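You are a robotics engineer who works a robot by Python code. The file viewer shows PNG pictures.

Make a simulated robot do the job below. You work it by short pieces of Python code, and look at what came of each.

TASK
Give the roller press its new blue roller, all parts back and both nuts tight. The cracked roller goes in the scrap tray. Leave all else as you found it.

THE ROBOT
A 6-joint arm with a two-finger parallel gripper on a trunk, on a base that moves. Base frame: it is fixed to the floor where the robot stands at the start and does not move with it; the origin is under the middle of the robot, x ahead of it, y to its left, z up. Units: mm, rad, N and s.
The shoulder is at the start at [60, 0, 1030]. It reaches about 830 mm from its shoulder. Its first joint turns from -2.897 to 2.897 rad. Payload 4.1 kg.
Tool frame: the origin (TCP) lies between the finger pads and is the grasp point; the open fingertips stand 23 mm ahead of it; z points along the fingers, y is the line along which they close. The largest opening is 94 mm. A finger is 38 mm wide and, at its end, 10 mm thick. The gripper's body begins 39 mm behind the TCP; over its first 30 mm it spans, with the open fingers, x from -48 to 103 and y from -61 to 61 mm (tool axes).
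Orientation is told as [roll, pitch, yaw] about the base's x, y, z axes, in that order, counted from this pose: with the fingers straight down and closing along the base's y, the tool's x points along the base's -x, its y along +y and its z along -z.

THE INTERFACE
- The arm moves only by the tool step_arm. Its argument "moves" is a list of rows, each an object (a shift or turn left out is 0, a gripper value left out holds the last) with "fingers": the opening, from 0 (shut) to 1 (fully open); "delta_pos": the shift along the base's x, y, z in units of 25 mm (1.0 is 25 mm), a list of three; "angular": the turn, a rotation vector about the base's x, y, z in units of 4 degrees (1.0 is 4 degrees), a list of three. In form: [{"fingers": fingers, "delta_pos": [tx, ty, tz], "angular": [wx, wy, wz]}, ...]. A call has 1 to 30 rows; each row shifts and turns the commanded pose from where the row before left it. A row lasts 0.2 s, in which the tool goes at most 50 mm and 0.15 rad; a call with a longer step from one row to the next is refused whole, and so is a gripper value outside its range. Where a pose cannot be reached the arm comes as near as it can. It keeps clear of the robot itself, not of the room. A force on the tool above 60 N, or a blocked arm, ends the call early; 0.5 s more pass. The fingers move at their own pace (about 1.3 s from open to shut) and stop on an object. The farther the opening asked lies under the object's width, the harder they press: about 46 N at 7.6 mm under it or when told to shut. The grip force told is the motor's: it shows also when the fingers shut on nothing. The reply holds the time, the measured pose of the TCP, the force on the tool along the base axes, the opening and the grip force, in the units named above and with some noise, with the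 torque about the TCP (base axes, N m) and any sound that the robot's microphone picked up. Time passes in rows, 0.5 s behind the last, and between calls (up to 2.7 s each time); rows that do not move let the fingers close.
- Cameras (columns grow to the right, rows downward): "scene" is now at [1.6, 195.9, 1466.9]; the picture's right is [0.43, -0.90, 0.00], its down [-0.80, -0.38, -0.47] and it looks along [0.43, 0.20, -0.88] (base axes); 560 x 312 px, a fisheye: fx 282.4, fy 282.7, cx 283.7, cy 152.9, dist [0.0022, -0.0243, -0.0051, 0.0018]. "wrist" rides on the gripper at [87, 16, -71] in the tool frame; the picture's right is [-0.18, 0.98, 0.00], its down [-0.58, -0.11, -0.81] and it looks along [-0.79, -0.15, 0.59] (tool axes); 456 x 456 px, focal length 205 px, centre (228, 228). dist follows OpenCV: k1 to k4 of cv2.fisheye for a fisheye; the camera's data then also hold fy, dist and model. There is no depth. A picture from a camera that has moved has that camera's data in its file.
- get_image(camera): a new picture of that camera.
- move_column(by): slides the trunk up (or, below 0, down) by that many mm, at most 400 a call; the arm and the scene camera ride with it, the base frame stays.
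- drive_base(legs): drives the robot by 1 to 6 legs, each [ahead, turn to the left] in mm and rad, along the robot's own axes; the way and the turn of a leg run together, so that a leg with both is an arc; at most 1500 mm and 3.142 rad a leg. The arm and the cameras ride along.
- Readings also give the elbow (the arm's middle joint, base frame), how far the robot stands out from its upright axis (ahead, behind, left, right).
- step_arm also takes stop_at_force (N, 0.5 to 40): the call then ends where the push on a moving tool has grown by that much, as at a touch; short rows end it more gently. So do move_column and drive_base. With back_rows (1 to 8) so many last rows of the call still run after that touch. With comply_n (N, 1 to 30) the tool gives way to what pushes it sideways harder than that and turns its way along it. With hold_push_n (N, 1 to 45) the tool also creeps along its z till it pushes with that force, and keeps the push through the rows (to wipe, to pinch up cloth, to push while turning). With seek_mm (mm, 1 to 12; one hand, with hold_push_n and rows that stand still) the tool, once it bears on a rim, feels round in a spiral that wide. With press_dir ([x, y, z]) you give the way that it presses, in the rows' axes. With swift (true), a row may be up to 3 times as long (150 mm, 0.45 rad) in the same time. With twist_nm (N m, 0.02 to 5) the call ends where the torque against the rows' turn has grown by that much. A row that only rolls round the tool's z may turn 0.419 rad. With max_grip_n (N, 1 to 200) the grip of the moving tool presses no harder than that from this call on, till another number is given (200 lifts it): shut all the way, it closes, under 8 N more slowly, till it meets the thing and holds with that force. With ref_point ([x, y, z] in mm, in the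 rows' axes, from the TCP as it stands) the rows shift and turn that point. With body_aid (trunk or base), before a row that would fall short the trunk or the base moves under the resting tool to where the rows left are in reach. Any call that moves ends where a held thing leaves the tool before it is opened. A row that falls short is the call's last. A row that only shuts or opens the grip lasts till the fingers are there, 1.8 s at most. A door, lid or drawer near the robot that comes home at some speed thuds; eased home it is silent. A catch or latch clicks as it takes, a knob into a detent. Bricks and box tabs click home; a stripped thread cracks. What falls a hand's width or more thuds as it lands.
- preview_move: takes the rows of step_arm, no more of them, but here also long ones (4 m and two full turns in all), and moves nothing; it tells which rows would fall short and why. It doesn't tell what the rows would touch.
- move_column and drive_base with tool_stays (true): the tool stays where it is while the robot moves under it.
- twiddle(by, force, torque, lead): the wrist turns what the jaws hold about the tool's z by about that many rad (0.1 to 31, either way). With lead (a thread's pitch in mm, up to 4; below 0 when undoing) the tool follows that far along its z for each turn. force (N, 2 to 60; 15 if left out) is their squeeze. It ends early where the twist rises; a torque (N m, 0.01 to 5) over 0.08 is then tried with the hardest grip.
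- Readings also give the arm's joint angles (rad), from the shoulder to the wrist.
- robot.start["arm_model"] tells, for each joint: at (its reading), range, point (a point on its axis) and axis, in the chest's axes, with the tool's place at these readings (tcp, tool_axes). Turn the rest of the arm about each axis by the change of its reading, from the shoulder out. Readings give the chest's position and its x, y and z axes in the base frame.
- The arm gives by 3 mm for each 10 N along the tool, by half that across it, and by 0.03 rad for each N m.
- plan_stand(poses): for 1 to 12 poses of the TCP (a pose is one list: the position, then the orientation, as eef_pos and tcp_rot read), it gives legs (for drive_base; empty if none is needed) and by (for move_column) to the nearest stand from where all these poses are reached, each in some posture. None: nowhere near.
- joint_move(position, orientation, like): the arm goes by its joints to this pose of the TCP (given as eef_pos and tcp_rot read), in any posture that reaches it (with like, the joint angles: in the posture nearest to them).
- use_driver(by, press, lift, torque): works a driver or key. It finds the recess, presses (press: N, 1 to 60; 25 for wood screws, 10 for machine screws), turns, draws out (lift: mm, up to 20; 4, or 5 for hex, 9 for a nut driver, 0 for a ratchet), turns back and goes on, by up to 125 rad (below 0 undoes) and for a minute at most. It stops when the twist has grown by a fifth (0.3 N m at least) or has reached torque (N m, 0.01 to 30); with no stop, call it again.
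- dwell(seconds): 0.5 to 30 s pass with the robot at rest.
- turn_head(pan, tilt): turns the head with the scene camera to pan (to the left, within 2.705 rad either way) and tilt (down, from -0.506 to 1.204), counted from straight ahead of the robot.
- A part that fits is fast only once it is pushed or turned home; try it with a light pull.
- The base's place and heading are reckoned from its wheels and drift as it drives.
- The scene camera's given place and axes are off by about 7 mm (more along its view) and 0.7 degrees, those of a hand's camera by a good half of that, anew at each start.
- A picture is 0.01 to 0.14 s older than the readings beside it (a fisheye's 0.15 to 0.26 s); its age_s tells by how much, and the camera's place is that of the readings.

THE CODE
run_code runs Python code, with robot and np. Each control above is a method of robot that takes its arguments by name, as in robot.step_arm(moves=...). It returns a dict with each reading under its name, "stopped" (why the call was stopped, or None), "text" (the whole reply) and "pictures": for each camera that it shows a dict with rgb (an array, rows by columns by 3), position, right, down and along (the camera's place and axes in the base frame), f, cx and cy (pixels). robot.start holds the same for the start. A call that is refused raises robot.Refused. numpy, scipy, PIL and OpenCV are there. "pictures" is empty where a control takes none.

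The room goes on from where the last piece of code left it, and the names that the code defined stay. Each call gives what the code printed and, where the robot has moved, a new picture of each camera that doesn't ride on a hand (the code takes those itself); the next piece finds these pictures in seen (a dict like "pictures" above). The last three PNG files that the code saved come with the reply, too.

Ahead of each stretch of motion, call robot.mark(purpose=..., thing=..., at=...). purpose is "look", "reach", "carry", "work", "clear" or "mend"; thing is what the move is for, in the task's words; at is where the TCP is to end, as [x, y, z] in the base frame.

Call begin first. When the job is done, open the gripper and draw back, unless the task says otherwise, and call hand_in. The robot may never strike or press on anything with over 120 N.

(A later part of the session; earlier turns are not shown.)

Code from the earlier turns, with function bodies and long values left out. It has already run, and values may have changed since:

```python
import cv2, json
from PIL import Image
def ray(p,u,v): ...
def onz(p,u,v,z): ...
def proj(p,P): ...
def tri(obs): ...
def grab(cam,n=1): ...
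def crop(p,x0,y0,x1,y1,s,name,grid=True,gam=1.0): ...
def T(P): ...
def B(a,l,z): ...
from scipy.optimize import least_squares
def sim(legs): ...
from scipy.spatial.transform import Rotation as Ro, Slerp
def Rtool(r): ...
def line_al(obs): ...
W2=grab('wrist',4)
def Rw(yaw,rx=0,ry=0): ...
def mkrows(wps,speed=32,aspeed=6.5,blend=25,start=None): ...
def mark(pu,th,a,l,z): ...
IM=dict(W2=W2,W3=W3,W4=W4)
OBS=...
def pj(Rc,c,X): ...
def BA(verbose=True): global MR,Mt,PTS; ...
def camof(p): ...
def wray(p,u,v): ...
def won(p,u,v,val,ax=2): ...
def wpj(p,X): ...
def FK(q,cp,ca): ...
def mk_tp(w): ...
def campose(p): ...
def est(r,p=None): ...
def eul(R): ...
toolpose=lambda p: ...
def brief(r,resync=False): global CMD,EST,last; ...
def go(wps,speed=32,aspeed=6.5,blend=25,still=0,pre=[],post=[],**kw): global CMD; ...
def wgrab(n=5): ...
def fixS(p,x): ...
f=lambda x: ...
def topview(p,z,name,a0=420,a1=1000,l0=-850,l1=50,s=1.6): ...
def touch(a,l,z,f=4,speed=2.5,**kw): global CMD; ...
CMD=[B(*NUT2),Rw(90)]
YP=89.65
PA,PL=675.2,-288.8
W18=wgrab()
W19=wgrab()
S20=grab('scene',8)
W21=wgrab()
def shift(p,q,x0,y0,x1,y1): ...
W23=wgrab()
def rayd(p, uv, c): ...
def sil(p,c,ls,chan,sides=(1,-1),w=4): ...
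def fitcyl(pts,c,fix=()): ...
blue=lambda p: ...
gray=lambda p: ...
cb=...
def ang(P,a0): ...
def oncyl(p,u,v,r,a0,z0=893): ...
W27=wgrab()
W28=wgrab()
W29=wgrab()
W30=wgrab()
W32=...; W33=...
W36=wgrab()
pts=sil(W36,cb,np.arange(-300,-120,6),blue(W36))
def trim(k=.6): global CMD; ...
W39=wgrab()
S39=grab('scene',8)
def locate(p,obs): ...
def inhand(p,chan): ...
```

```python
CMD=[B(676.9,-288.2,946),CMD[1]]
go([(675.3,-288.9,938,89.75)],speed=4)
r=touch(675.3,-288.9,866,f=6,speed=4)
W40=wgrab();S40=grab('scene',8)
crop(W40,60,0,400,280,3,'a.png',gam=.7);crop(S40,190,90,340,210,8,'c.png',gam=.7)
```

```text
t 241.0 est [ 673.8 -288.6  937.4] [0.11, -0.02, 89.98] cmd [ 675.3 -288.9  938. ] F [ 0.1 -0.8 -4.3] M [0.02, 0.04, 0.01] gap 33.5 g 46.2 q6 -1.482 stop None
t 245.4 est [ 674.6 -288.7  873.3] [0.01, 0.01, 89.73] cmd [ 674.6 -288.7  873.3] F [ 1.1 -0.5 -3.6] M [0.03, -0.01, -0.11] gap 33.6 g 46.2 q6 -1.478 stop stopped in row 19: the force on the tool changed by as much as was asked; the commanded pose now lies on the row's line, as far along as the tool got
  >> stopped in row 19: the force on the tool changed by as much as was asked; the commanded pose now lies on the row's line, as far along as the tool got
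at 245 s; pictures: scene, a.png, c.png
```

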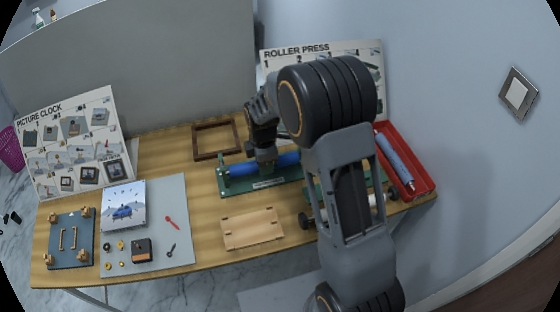

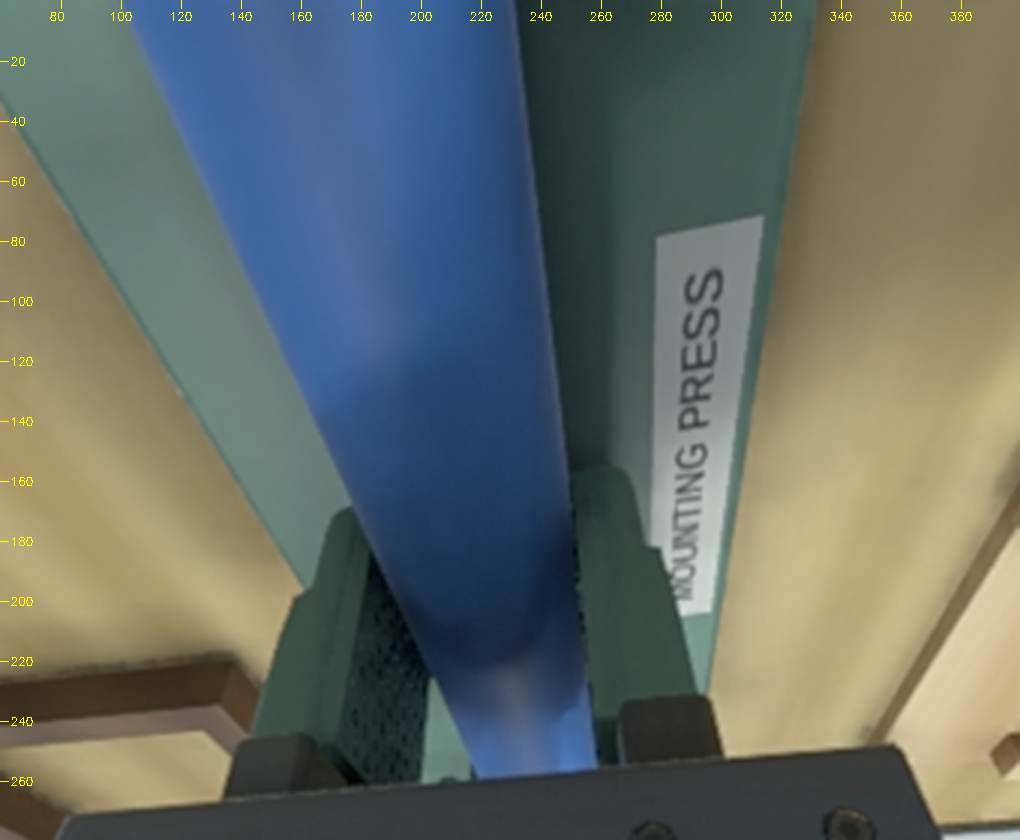

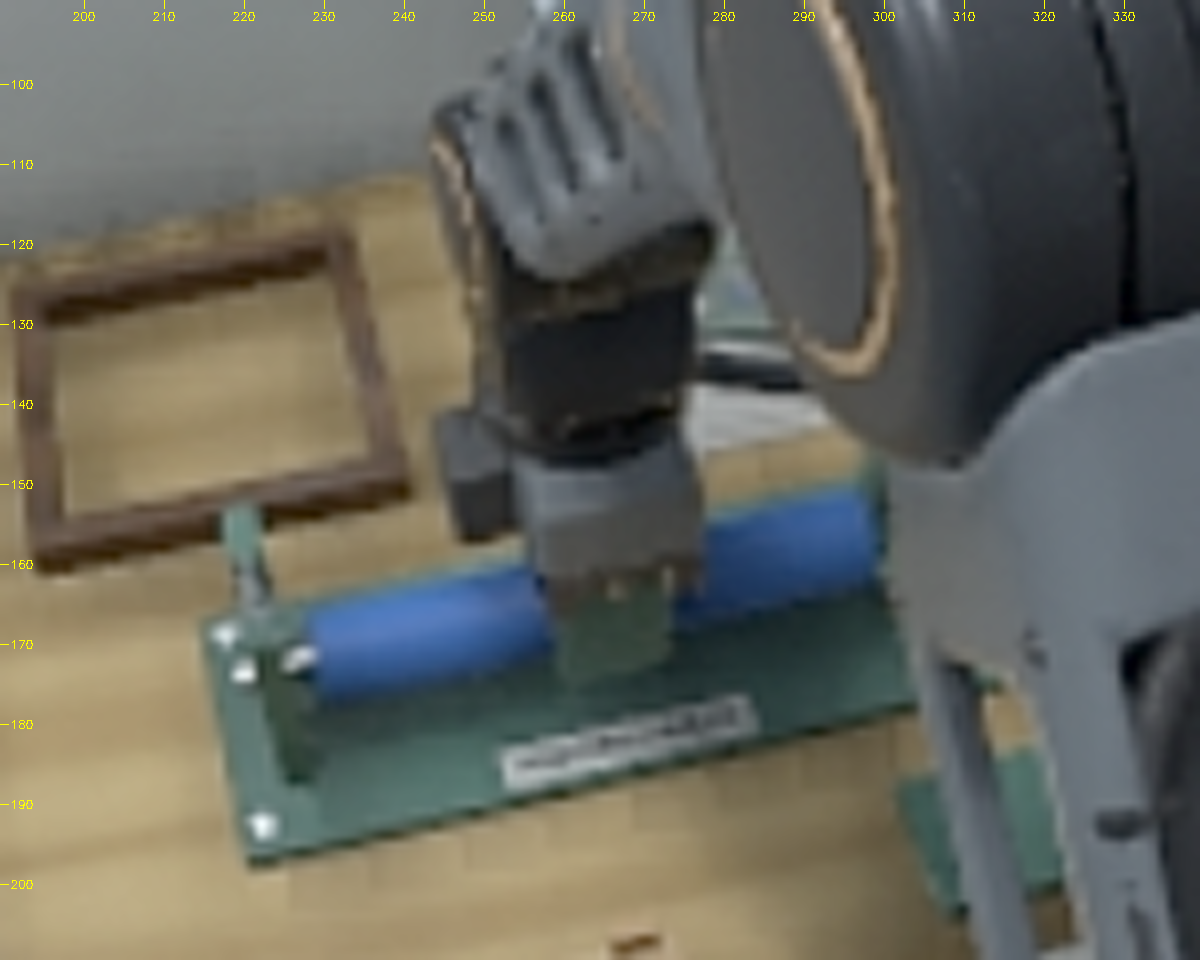

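```python
c=locate(W40,[('lab3',314,71),('lab4',278.3,78),('lab2',296.3,203.5)])
CMD=[B(*(.5*c+.5*T(CMD[0]))),CMD[1]]
mark('clear','new blue roller',PA,PL,975)
go([],pre=[dict(fingers=.52)])
mark('reach','upper roller',483,-475,851)
go([(PA,PL,975),(PA,-360,992,YP)],blend=25,speed=28,still=1)
W41=wgrab()
go([(560,-440,985),(483,-475,925),(483,-475,872)],blend=35,still=1)
W42=wgrab()
crop(W41,120,0,340,260,4,'a.png',gam=.7);crop(W42,0,0,400,280,3,'b.png',gam=.7)
```

```text
located [ 674.9 -289.2  872.9] [0.0, 0.0, 89.76] prior [ 674.9 -288.8  873.3] res [ 0.2 -0.1 -0.3  0.2  0.3 -0.2]
t 246.2 est [ 673.6 -288.9  873. ] [-0.02, 0.01, 89.77] cmd [ 675.1 -289.1  873.1] Fm [ 0.2 -0.  -1. ] M [0.01, 0.0, 0.01] gap 49.3 g 0.1 q6 -1.478 stop None
t 248.2 est [ 673.6 -360.8  991. ] [0.07, 0.03, 89.78] cmd [ 675.2 -360.   992. ] F [ 0.  -0.6 -0.7] M [0.05, -0.01, -0.01] gap 49.3 g 0.1 q6 -1.641 stop None
t 250.8 est [ 481.9 -473.9  871.4] [0.1, 0.01, 89.77] cmd [ 483. -475.  872.] F [-1.1  0.1  0.2] M [-0.02, 0.02, 0.01] gap 49.3 g 0.1 q6 -2.089 stop None
at 251 s; pictures: scene, a.png, b.png
```

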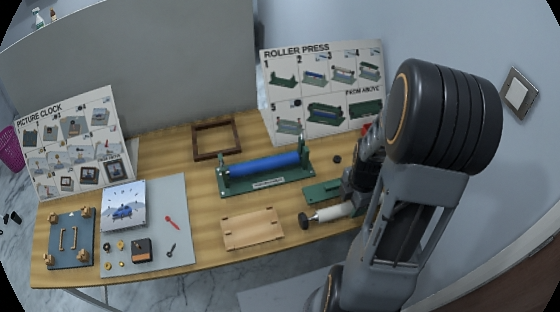

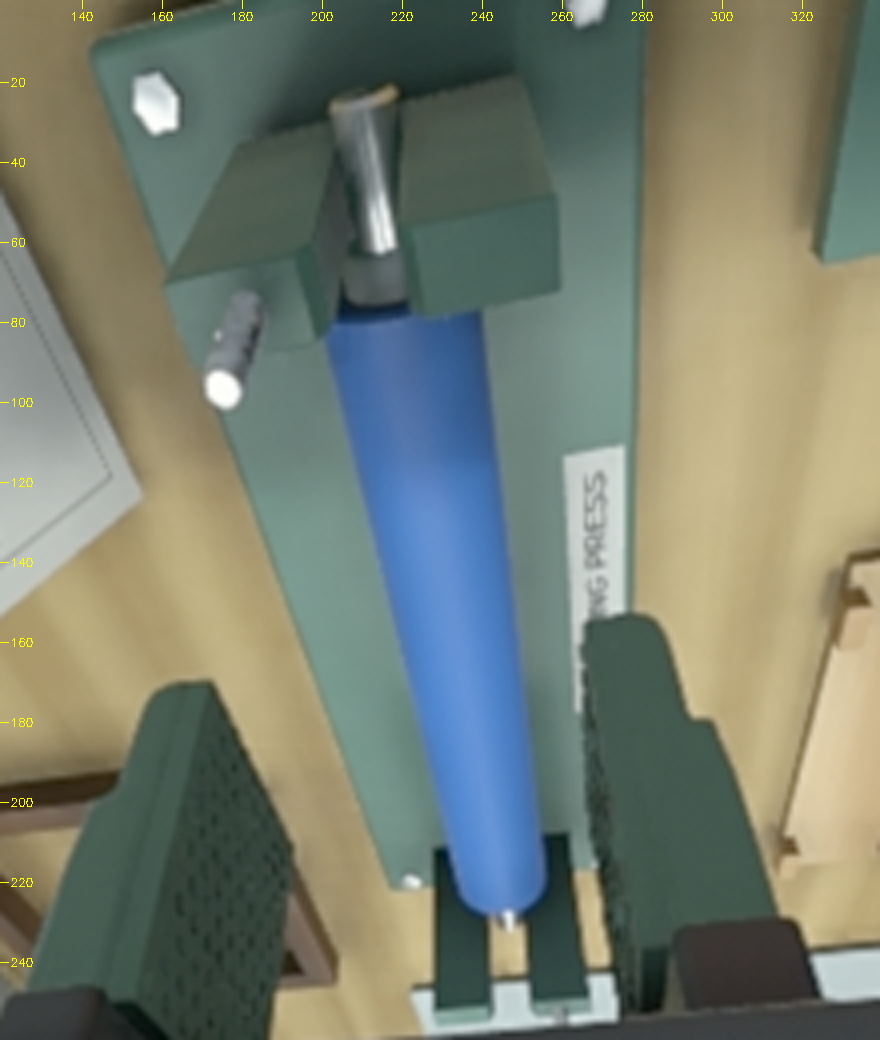

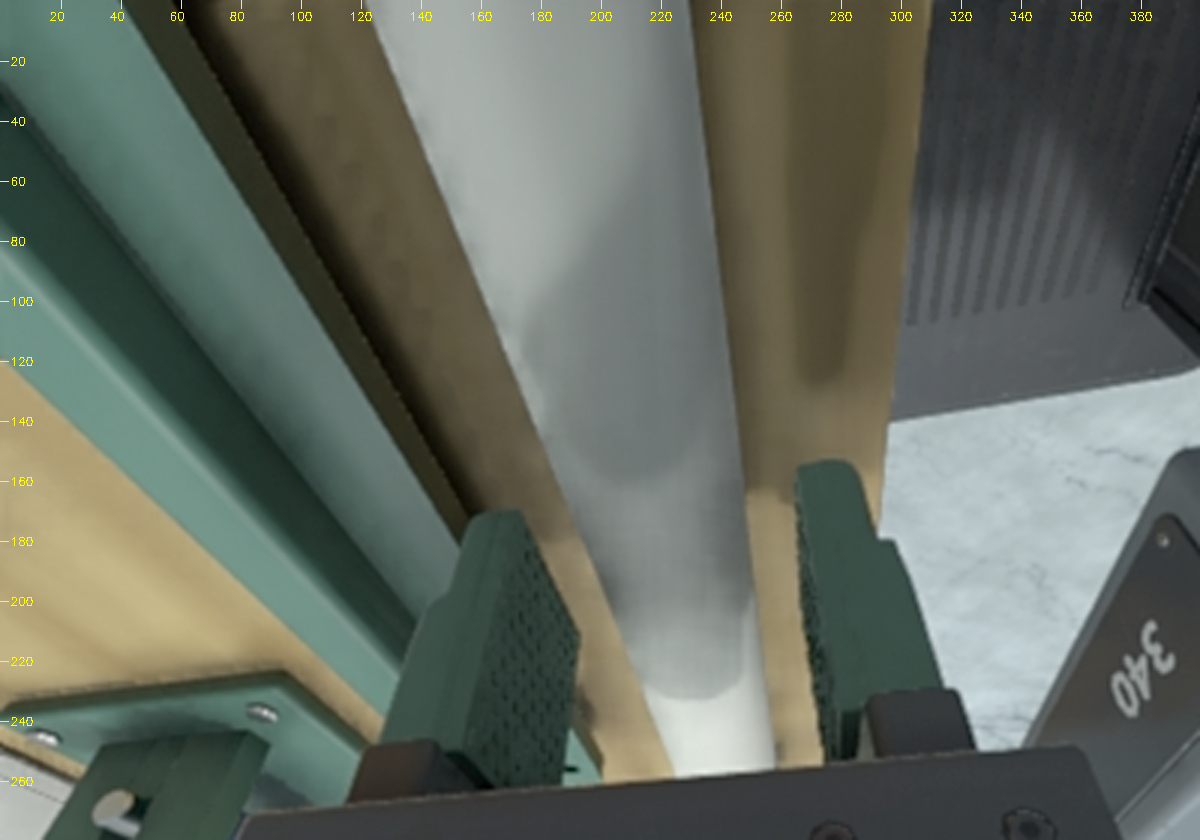

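```python
go([(483.5,-475.6,851.3)],speed=8,still=1)
W43=wgrab();print('shift to W28',shift(W28,W43,30,240,115,268),shift(W28,W43,320,90,400,150))
go([],pre=[dict(fingers=0)],still=1)
W44=wgrab();print('shift to W27',shift(W27,W44,30,240,115,268),shift(W27,W44,320,90,400,150))
mark('carry','upper roller',PA,PL,903)
go([(483.5,-475.6,875)],speed=7)
go([(483.5,-475.6,950),(590,-370,1000),(675.8,PL,995,YP),(675.8,PL,945)],speed=26,blend=22,still=2)
W45=wgrab();S45=grab('scene',8)
crop(W45,200,0,340,180,6,'a.png',gam=.7);crop(S45,190,90,340,210,8,'c.png',gam=.7)
```

```text
t 252.1 est [ 482.6 -474.9  852.1] [0.1, 0.06, 89.8] cmd [ 483.5 -475.6  851.3] F [-0.5 -0.1  0. ] M [-0.01, 0.05, 0.01] gap 49.3 g 0.1 q6 -2.093 stop None
shift to W28 (0.993, [-0.02, -0.58]) (0.999, [-1.11, 0.88])
t 253.3 est [ 482.2 -475.   852.1] [0.08, 0.13, 89.61] cmd [ 483.5 -475.6  851.3] Fm [-0.1  0.1  0.3] M [0.28, -0.0, 0.02] gap 33.4 g 45.3 q6 -2.086 stop None
shift to W27 (0.985, [0.05, -0.18]) (0.993, [-1.09, 0.29])
t 254.8 est [ 482.1 -476.1  874.7] [0.07, 0.0, 89.69] cmd [ 483.5 -475.6  875. ] F [ 0.3  0.2 -5.1] M [-0.01, -0.01, 0.01] gap 33.4 g 45.8 q6 -2.091 stop None
t 258.8 est [ 675.5 -288.6  944.3] [0.04, -0.04, 89.74] cmd [ 675.8 -288.8  945. ] Fm [-0.3  0.4 -4.6] M [0.0, -0.01, -0.01] gap 33.4 g 46.2 q6 -1.477 stop None
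at 259 s; pictures: scene, a.png, c.png
```

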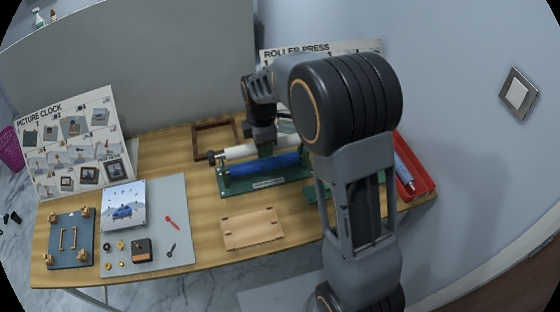

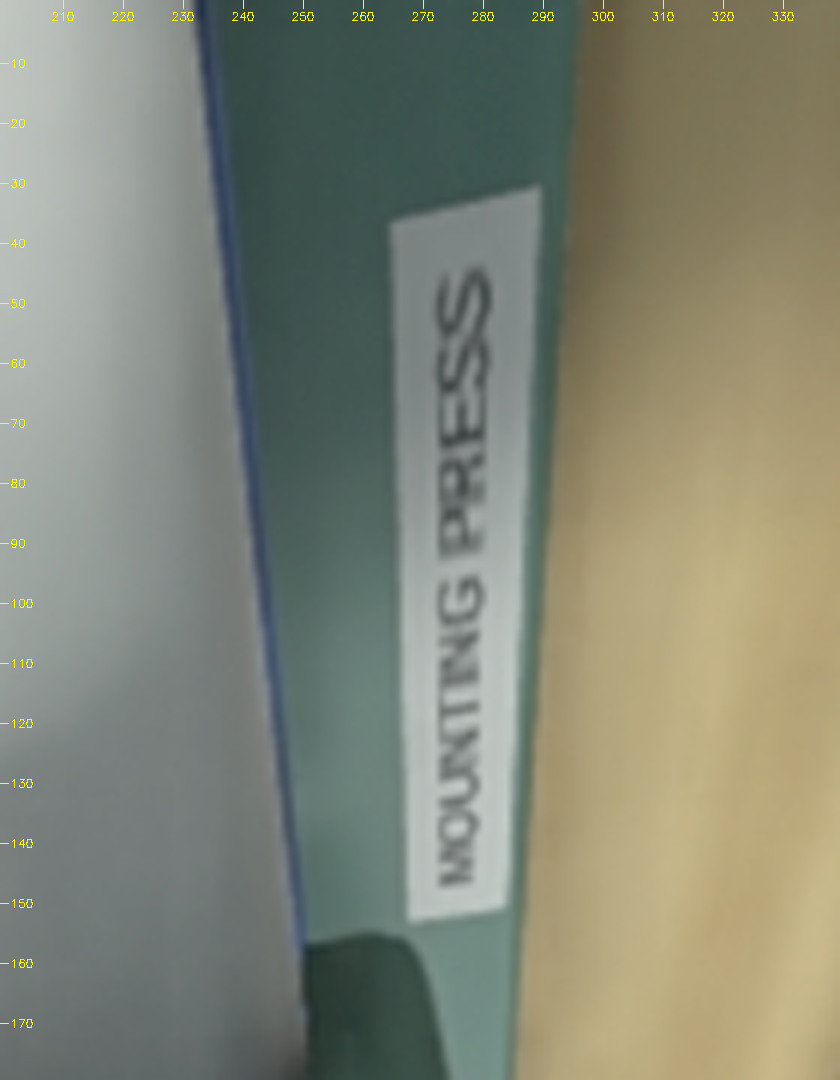

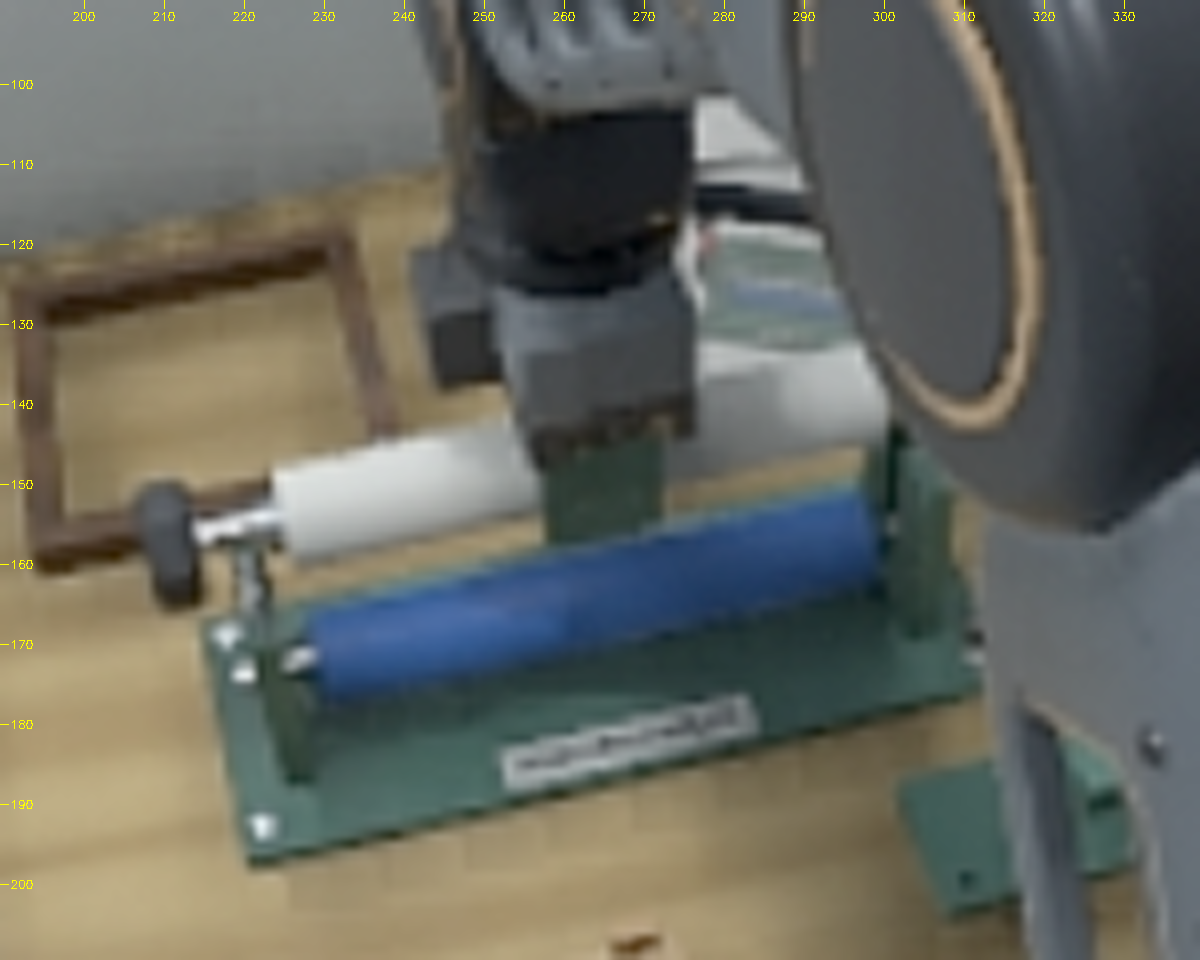

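```python
c=locate(W45,[('lab3',289.7,30.3),('lab4',264.2,36.5),('lab1',267.5,153.2),('lab2',283.8,151)])
CMD=[B(*c),CMD[1]]
r=touch(675.4,-289,896,f=6,speed=3.5)
W46=wgrab();S46=grab('scene',8)
crop(W46,200,20,340,200,5,'a.png',gam=.7);crop(S46,190,90,340,210,8,'c.png',gam=.7)
```

```text
located [ 676.  -288.6  943.8] [0.03, -0.04, 89.73] prior [ 675.6 -288.7  944.6] res [-0.3  0.2  0.2 -0.2  0.1  0.1  0.1 -0.3]
t 261.9 est [ 675.3 -288.2  910. ] [0.05, 0.02, 89.76] cmd [ 675.3 -288.2  910. ] F [ 0.1 -0.1 -3.9] M [0.02, -0.03, 0.0] gap 33.4 g 45.6 q6 -1.477 stop stopped in row 13: the force on the tool changed by as much as was asked; the commanded pose now lies on the row's line, as far along as the tool got
  >> stopped in row 13: the force on the tool changed by as much as was asked; the commanded pose now lies on the row's line, as far along as the tool got
at 262 s; pictures: scene, a.png, c.png
```

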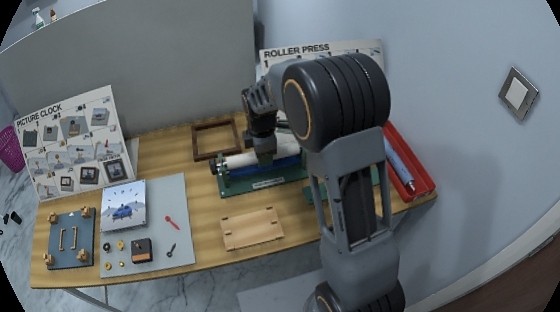

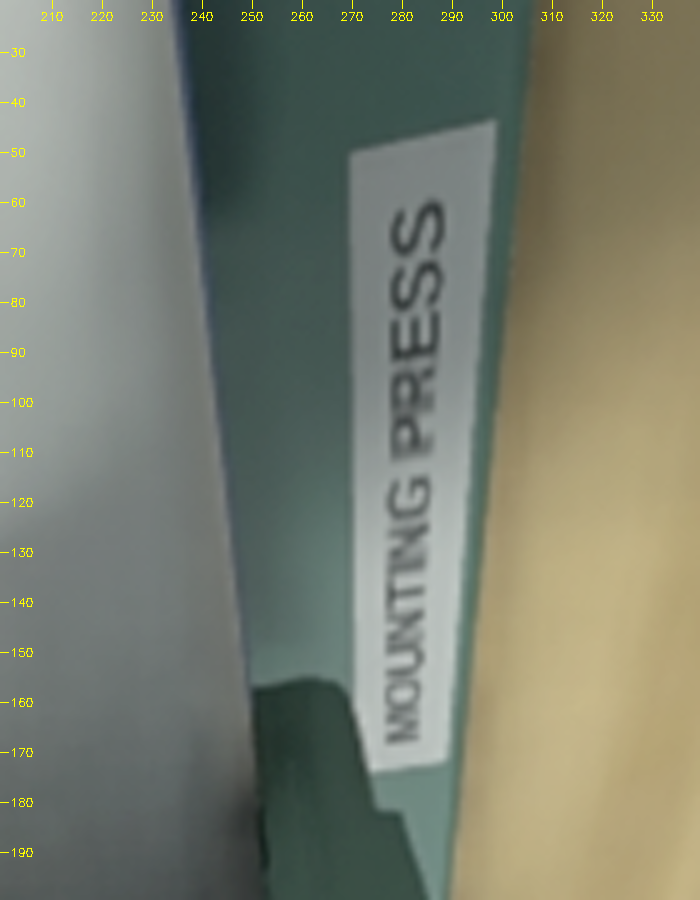

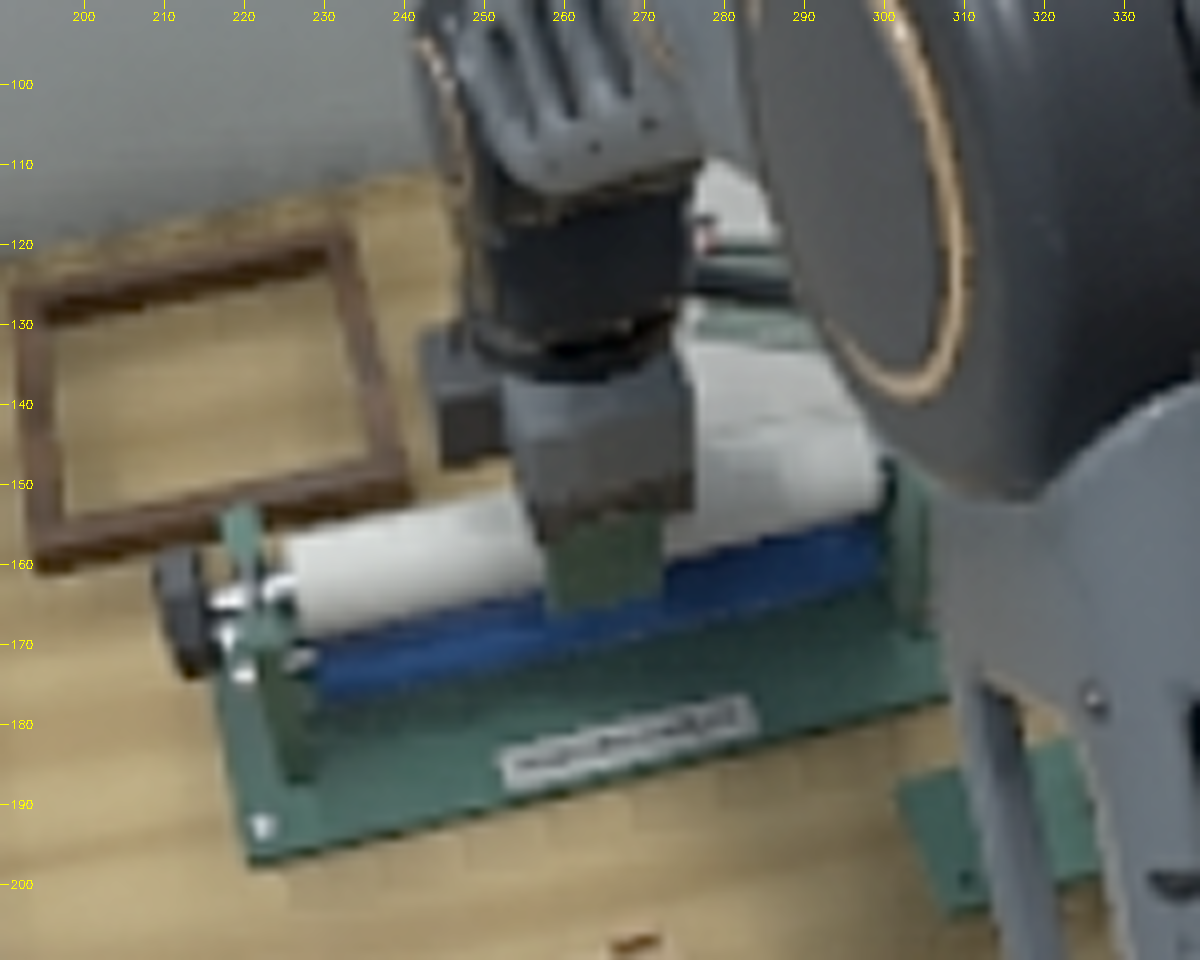

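```python
c=locate(W46,[('lab3',298.8,43.2),('lab4',269.3,50),('lab2',289,171.7)])
r=touch(675.4,-289,901,f=7,speed=1)
W47=wgrab();S47=grab('scene',8)
crop(W47,200,20,340,200,5,'a.png',gam=.7)
print(shift(S20,S47,228,150,250,168),shift(S46,S47,228,150,250,168))
```

```text
located [ 675.4 -287.7  910.2] [0.05, 0.02, 89.73] prior [ 675.4 -288.4  910. ] res [ 0.   0.2 -0.  -0.1  0.1  0. ]
t 264.3 est [ 674.4 -289.1  903.7] [0.04, 0.03, 89.74] cmd [ 675.4 -289.   901. ] F [-1.  -0.6  0.8] M [-0.2, 0.02, -0.13] gap 33.4 g 45.8 q6 -1.478 stop None
(0.97, [-2.16, 0.64]) (0.949, [-0.43, 1.38])
at 264 s; pictures: scene, a.png
```

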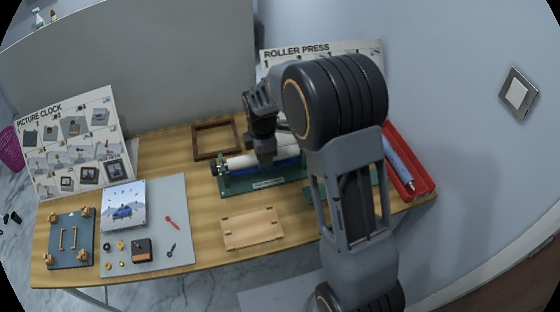

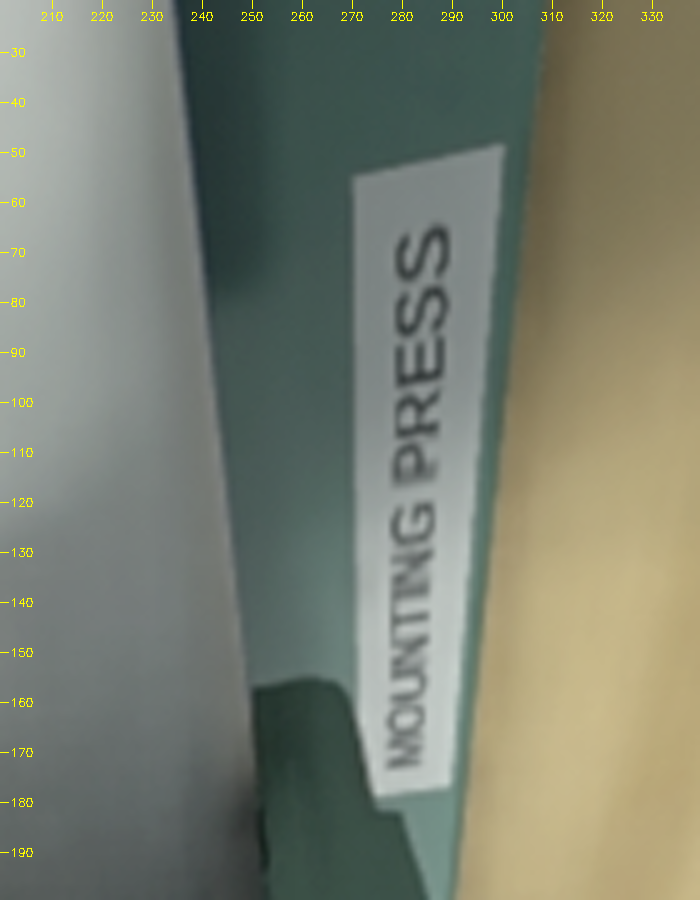

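```python
mark('clear','upper roller',PA,PL,985)
go([],pre=[dict(fingers=.5)]);trim(.6)
mark('reach','bridge of the roller press',555,-495,866)
go([(PA,PL,985),(PA,-372,1005,YP)],blend=25,speed=28,still=1)
W48=wgrab()
go([(590,-460,980,YP,.36),(555,-495,935),(555,-495,888)],blend=35,still=2)
W49=wgrab()
Image.fromarray(np.hstack([cv2.resize(p['rgb'][0:260,150:300],None,fx=4,fy=4,interpolation=cv2.INTER_CUBIC) for p in (W23,W48)])).save('a.png');crop(W49,0,0,400,280,3,'b.png',gam=.7)
```

```text
t 265.5 est [ 674.4 -288.7  903.7] [0.03, 0.03, 89.75] cmd [ 675.4 -289.   901. ] Fm [-0.3 -0.  -0.6] M [0.02, 0.04, 0.0] gap 47.2 g 0.0 q6 -1.477 stop None
t 267.6 est [ 674.2 -372.4 1004.9] [0.08, 0.03, 89.68] cmd [ 675.2 -372.  1005. ] F [-0.4  0.1  0.3] M [-0.03, -0.04, 0.02] gap 47.2 g 0.0 q6 -1.665 stop None
t 270.1 est [ 554.  -493.7  887.3] [0.07, 0.04, 89.66] cmd [ 555. -495.  888.] Fm [ 0.2 -0.4 -0.2] M [0.0, 0.0, 0.0] gap 34.4 g 0.0 q6 -2.035 stop None
at 270 s; pictures: scene, a.png, b.png
```

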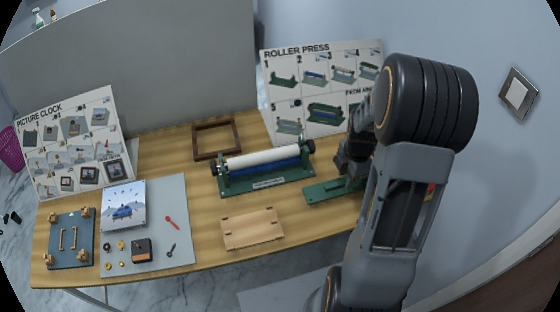

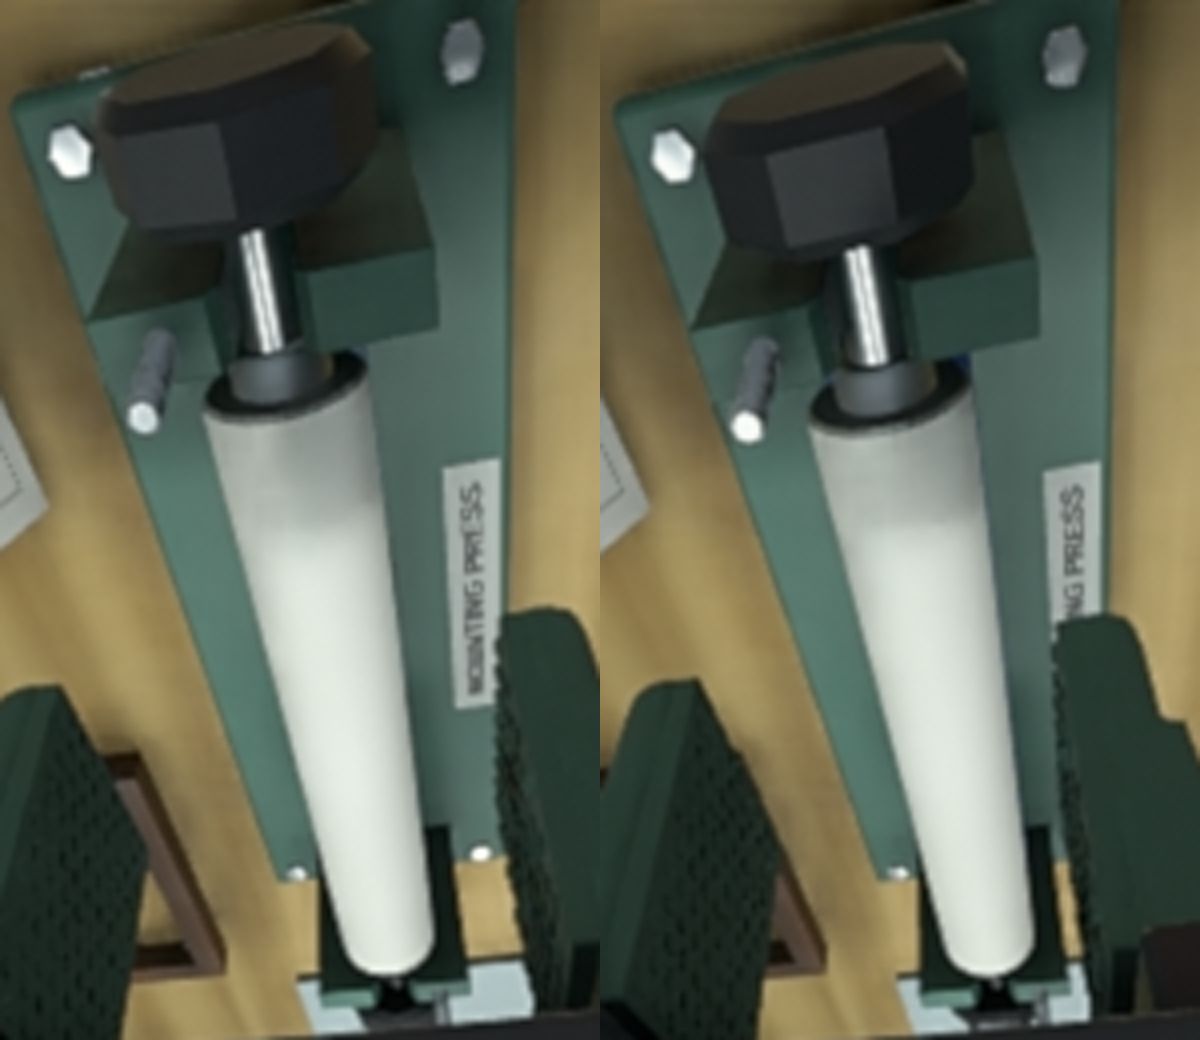

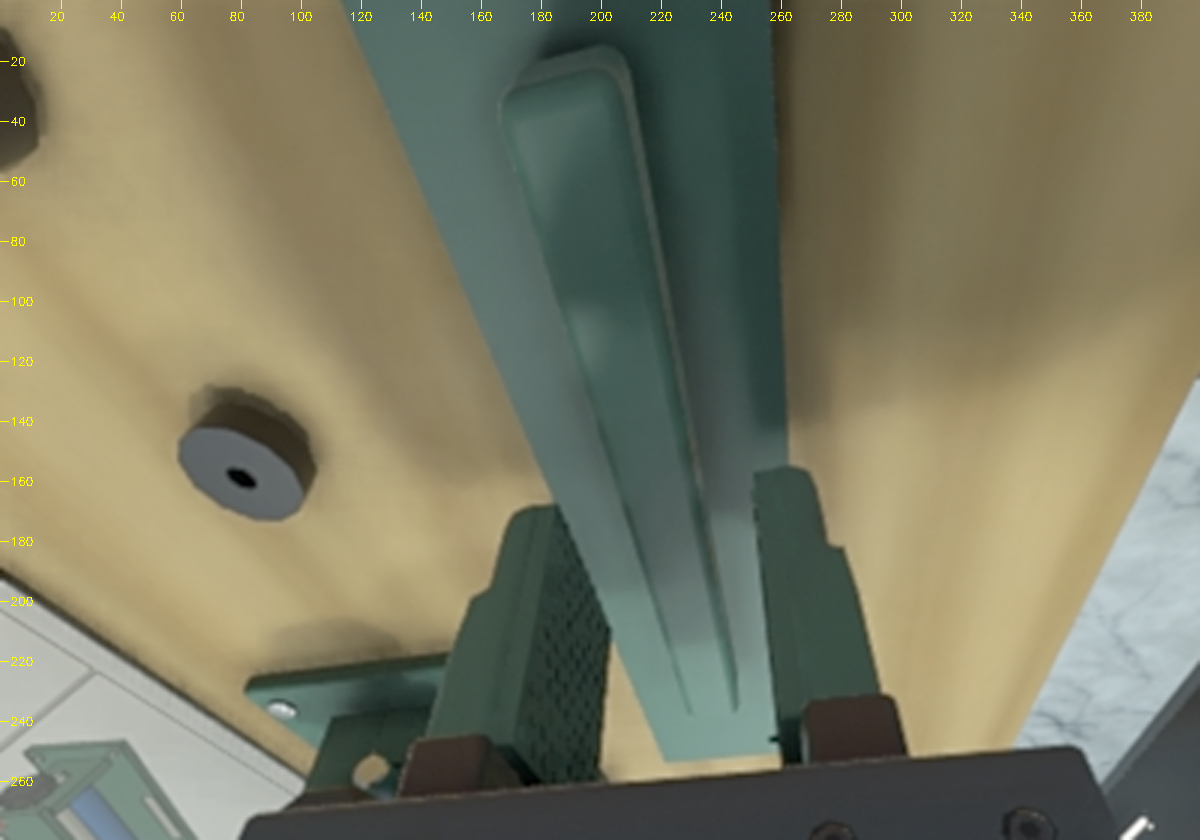

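```python
go([(555.4,-496.3,866.6)],speed=8,still=1)
go([],pre=[dict(fingers=0)],still=1)
W50=wgrab();print('rib vs W21',shift(W21,W50,150,25,220,75),'nut',shift(W21,W50,40,140,105,200))
mark('carry','bridge of the roller press',PA,PL,947.5)
go([(555.4,-496.3,888)],speed=7)
go([(555.4,-496.3,960),(600,-420,1015),(675.7,PL,1012,YP),(675.7,PL,982)],speed=26,blend=20,still=2)
W51=wgrab();S51=grab('scene',8)
Image.fromarray(np.hstack([cv2.resize((255*(p['rgb'][20:90,145:225]/255.)**.6).astype(np.uint8),None,fx=7,fy=7,interpolation=cv2.INTER_CUBIC) for p in (W18,W19,W51)])).save('a.png')
crop(W51,230,0,330,210,6,'b.png',gam=.7);crop(S51,190,90,340,210,8,'c.png',gam=.7)
print('rib vs W19',shift(W19,W51,150,25,220,75),'vs W18',shift(W18,W51,150,25,220,75))
```

```text
t 271.7 est [ 555.9 -495.9  867. ] [0.07, -0.0, 89.68] cmd [ 555.4 -496.3  866.6] F [ 0.5 -0.5  0.2] M [0.0, -0.03, 0.03] gap 34.4 g 0.1 q6 -2.039 stop None
t 272.9 est [ 555.8 -495.9  867. ] [0.07, 0.0, 89.68] cmd [ 555.4 -496.3  866.6] Fm [-0.1  0.4  0.1] M [0.22, 0.01, 0.04] gap 15.6 g 45.7 q6 -2.039 stop None
rib vs W21 (0.995, [0.12, -0.26]) nut (0.999, [0.69, -0.69])
t 274.2 est [ 554.6 -495.5  887.1] [0.07, 0.06, 89.66] cmd [ 555.4 -496.3  888. ] F [ 0.6 -0.1 -4.6] M [0.01, 0.0, -0.06] gap 15.6 g 46.2 q6 -2.039 stop None
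t 277.9 est [ 676.1 -286.5  980.9] [0.07, 0.01, 89.65] cmd [ 675.7 -288.8  982. ] Fm [ 0.2 -0.2 -4.9] M [0.0, -0.01, 0.02] gap 15.6 g 45.9 q6 -1.473 stop None
rib vs W19 (0.985, [0.38, -0.34]) vs W18 (0.984, [0.33, -0.31])
at 278 s; pictures: scene, a.png, b.png, c.png
```

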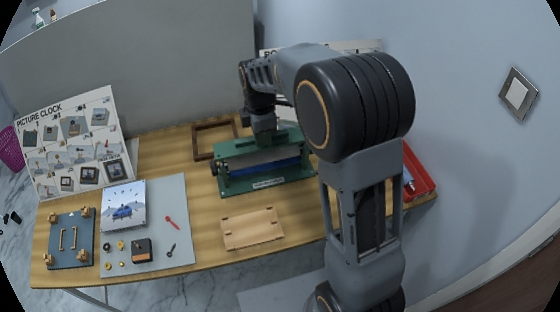

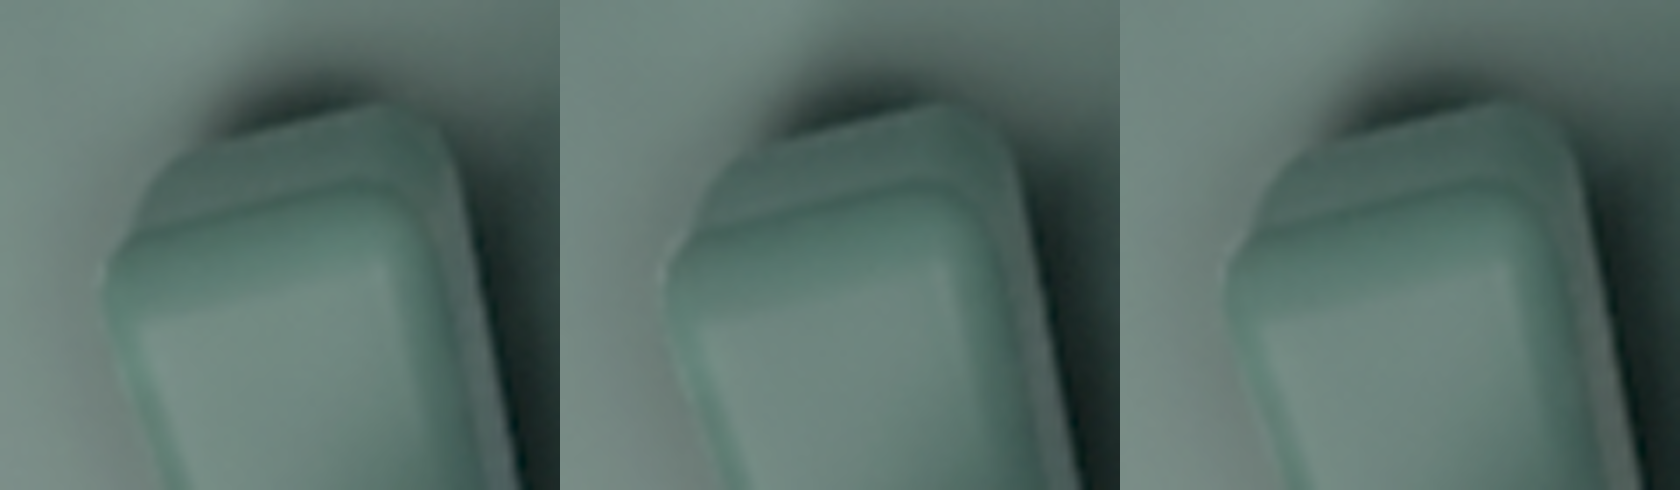

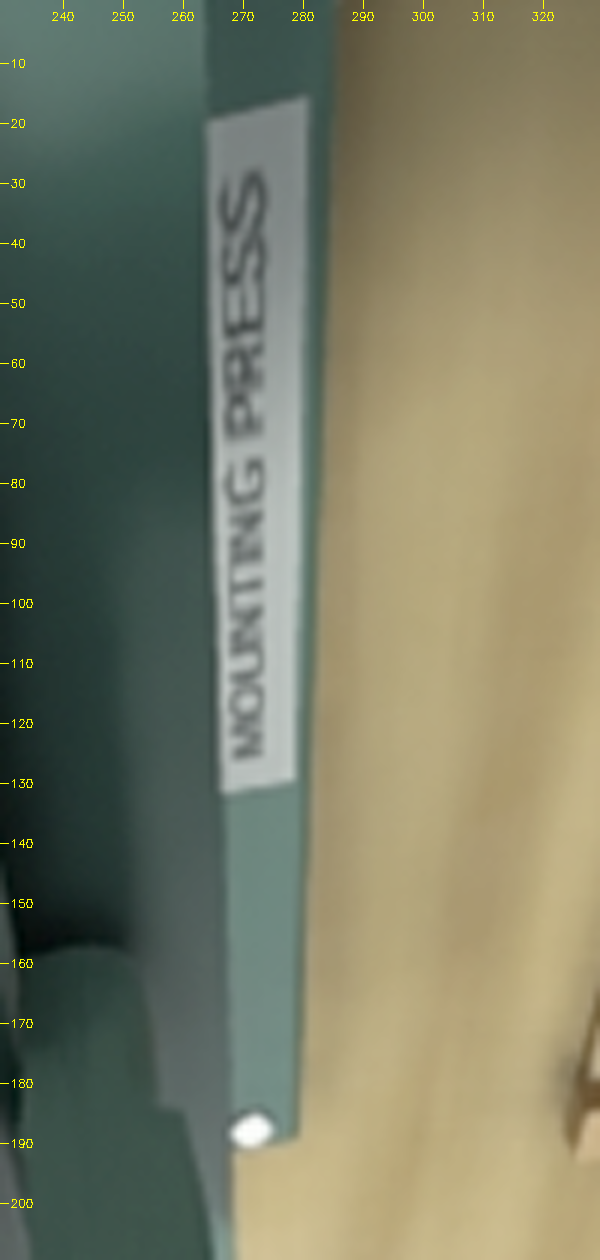

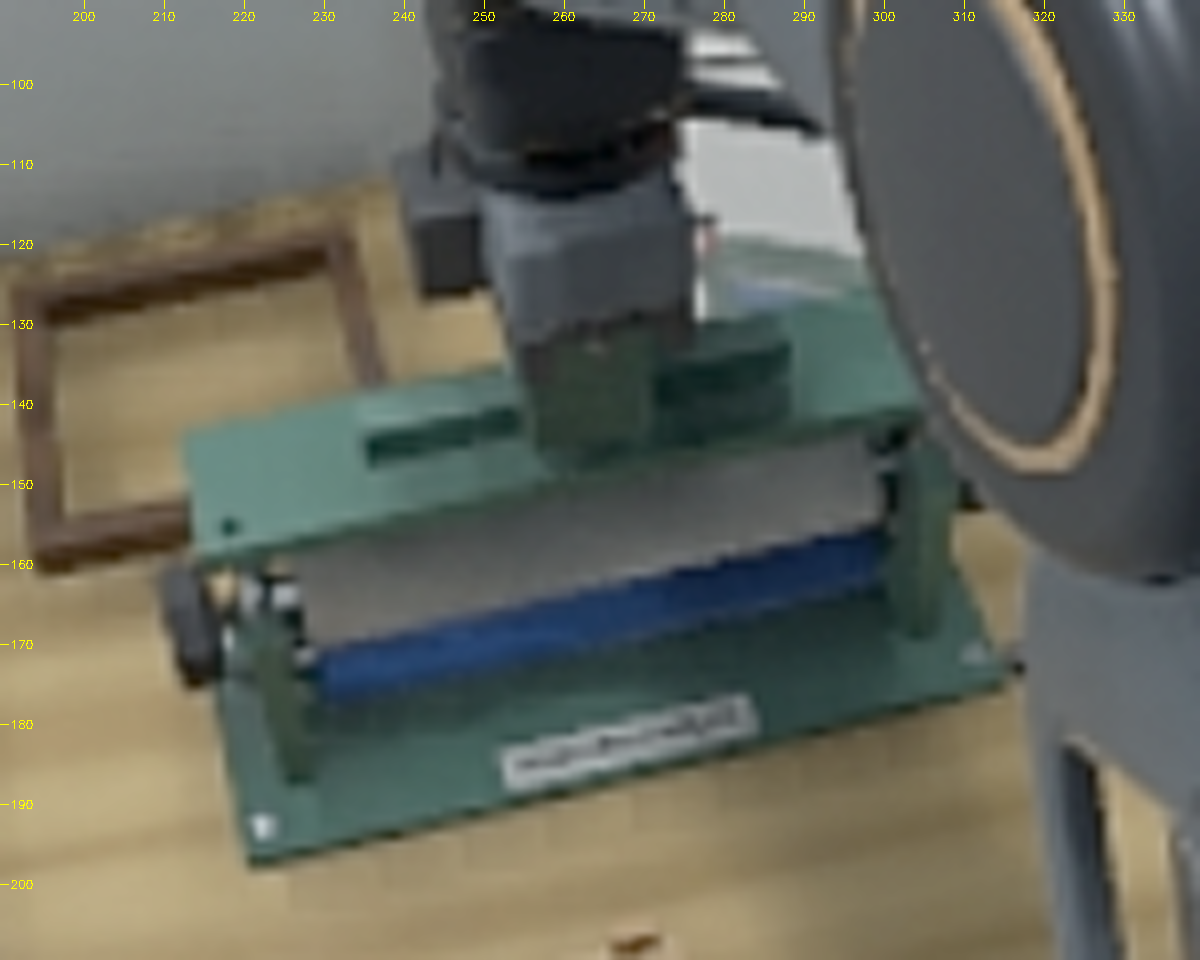

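```python
print('W18',T(W18['cam'][3]),eul(W18['cam'][2]),'W19',T(W19['cam'][3]),eul(W19['cam'][2]))
c=locate(W51,[('lab3',281,15.3),('lab2',278.8,129.5),('screwL',271.3,187.8)])
tg=T(W18['cam'][3]);CMD=[B(*c),CMD[1]]
go([(tg[0],tg[1],977)],speed=2,still=2)
W52=wgrab()
crop(W52,240,0,310,210,6,'b.png',gam=.7)
```

```text
W18 [ 675.2 -289.3  947.1] [-0.11, 0.05, 89.6] W19 [ 675.  -289.1 1010.3] [-0.12, 0.09, 89.61]
located [ 676.1 -286.8  980.7] [0.07, 0.0, 89.69] prior [ 676.1 -286.5  980.9] res [-0.1 -0.  -0.2  0.1  0.5 -0.1]
t 279.2 est [ 675.1 -290.1  977.4] [0.05, 0.05, 89.67] cmd [ 675.2 -289.3  977. ] Fm [ 0.5 -0.1 -4.5] M [-0.02, -0.04, -0.02] gap 15.6 g 46.5 q6 -1.48 stop None
at 279 s; pictures: scene, b.png
```

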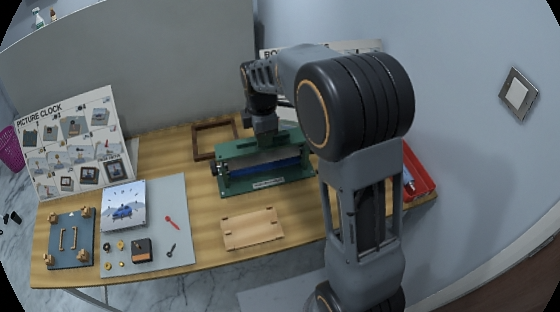

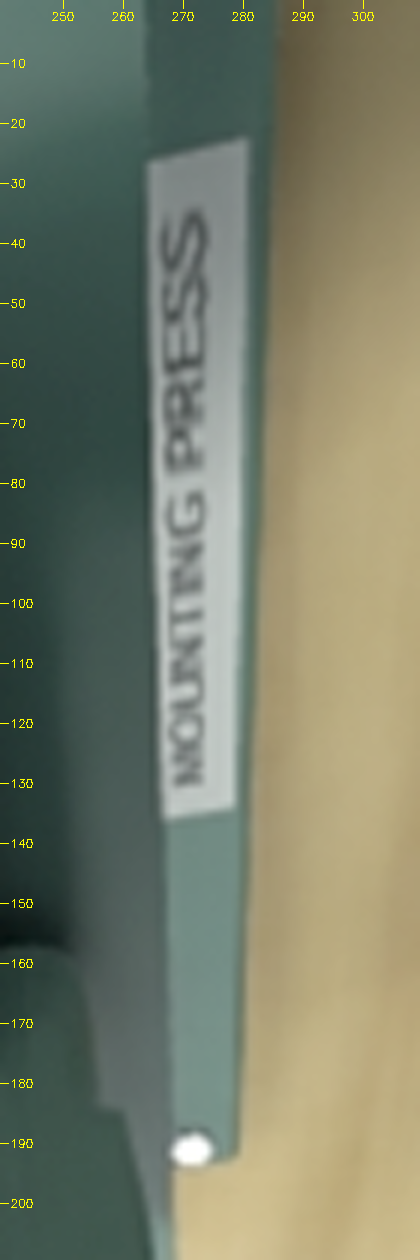

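```python
c=locate(W52,[('lab3',280.8,22),('lab2',278.6,133.8),('screwL',271.3,191)])
CMD=[B(*c),CMD[1]]
if np.hypot(c[0]-tg[0],c[1]-tg[1])>.4: go([(tg[0],tg[1],975.5)],speed=2)
r=touch(tg[0],tg[1],944,f=7,speed=1.8)
W53=wgrab();S53=grab('scene',8)
crop(W53,240,0,310,220,6,'b.png',gam=.7);crop(S53,190,90,340,210,8,'c.png',gam=.7)
```

```text
located [ 675.6 -289.7  977.3] [0.04, 0.03, 89.69] prior [ 675.2 -289.8  977.3] res [-0.2 -0.  -0.1  0.1  0.4 -0. ]
t 280.2 est [ 673.6 -291.   976.4] [0.09, 0.0, 89.69] cmd [ 675.2 -289.3  975.5] F [ 0.1  0.5 -4. ] M [0.02, -0.02, 0.02] gap 15.6 g 46.0 q6 -1.482 stop None
t 284.6 est [ 674.7 -290.1  948.6] [-0.65, -0.02, 89.54] cmd [ 674.7 -290.1  948.6] F [-0.6  0.2 -2.1] M [-0.01, -0.0, -0.03] gap 15.6 g 46.1 q6 -1.464 stop stopped in row 20: the force on the tool changed by as much as was asked; the commanded pose now lies on the row's line, as far along as the tool got
  >> stopped in row 20: the force on the tool changed by as much as was asked; the commanded pose now lies on the row's line, as far along as the tool got
at 285 s; pictures: scene, b.png, c.png
```

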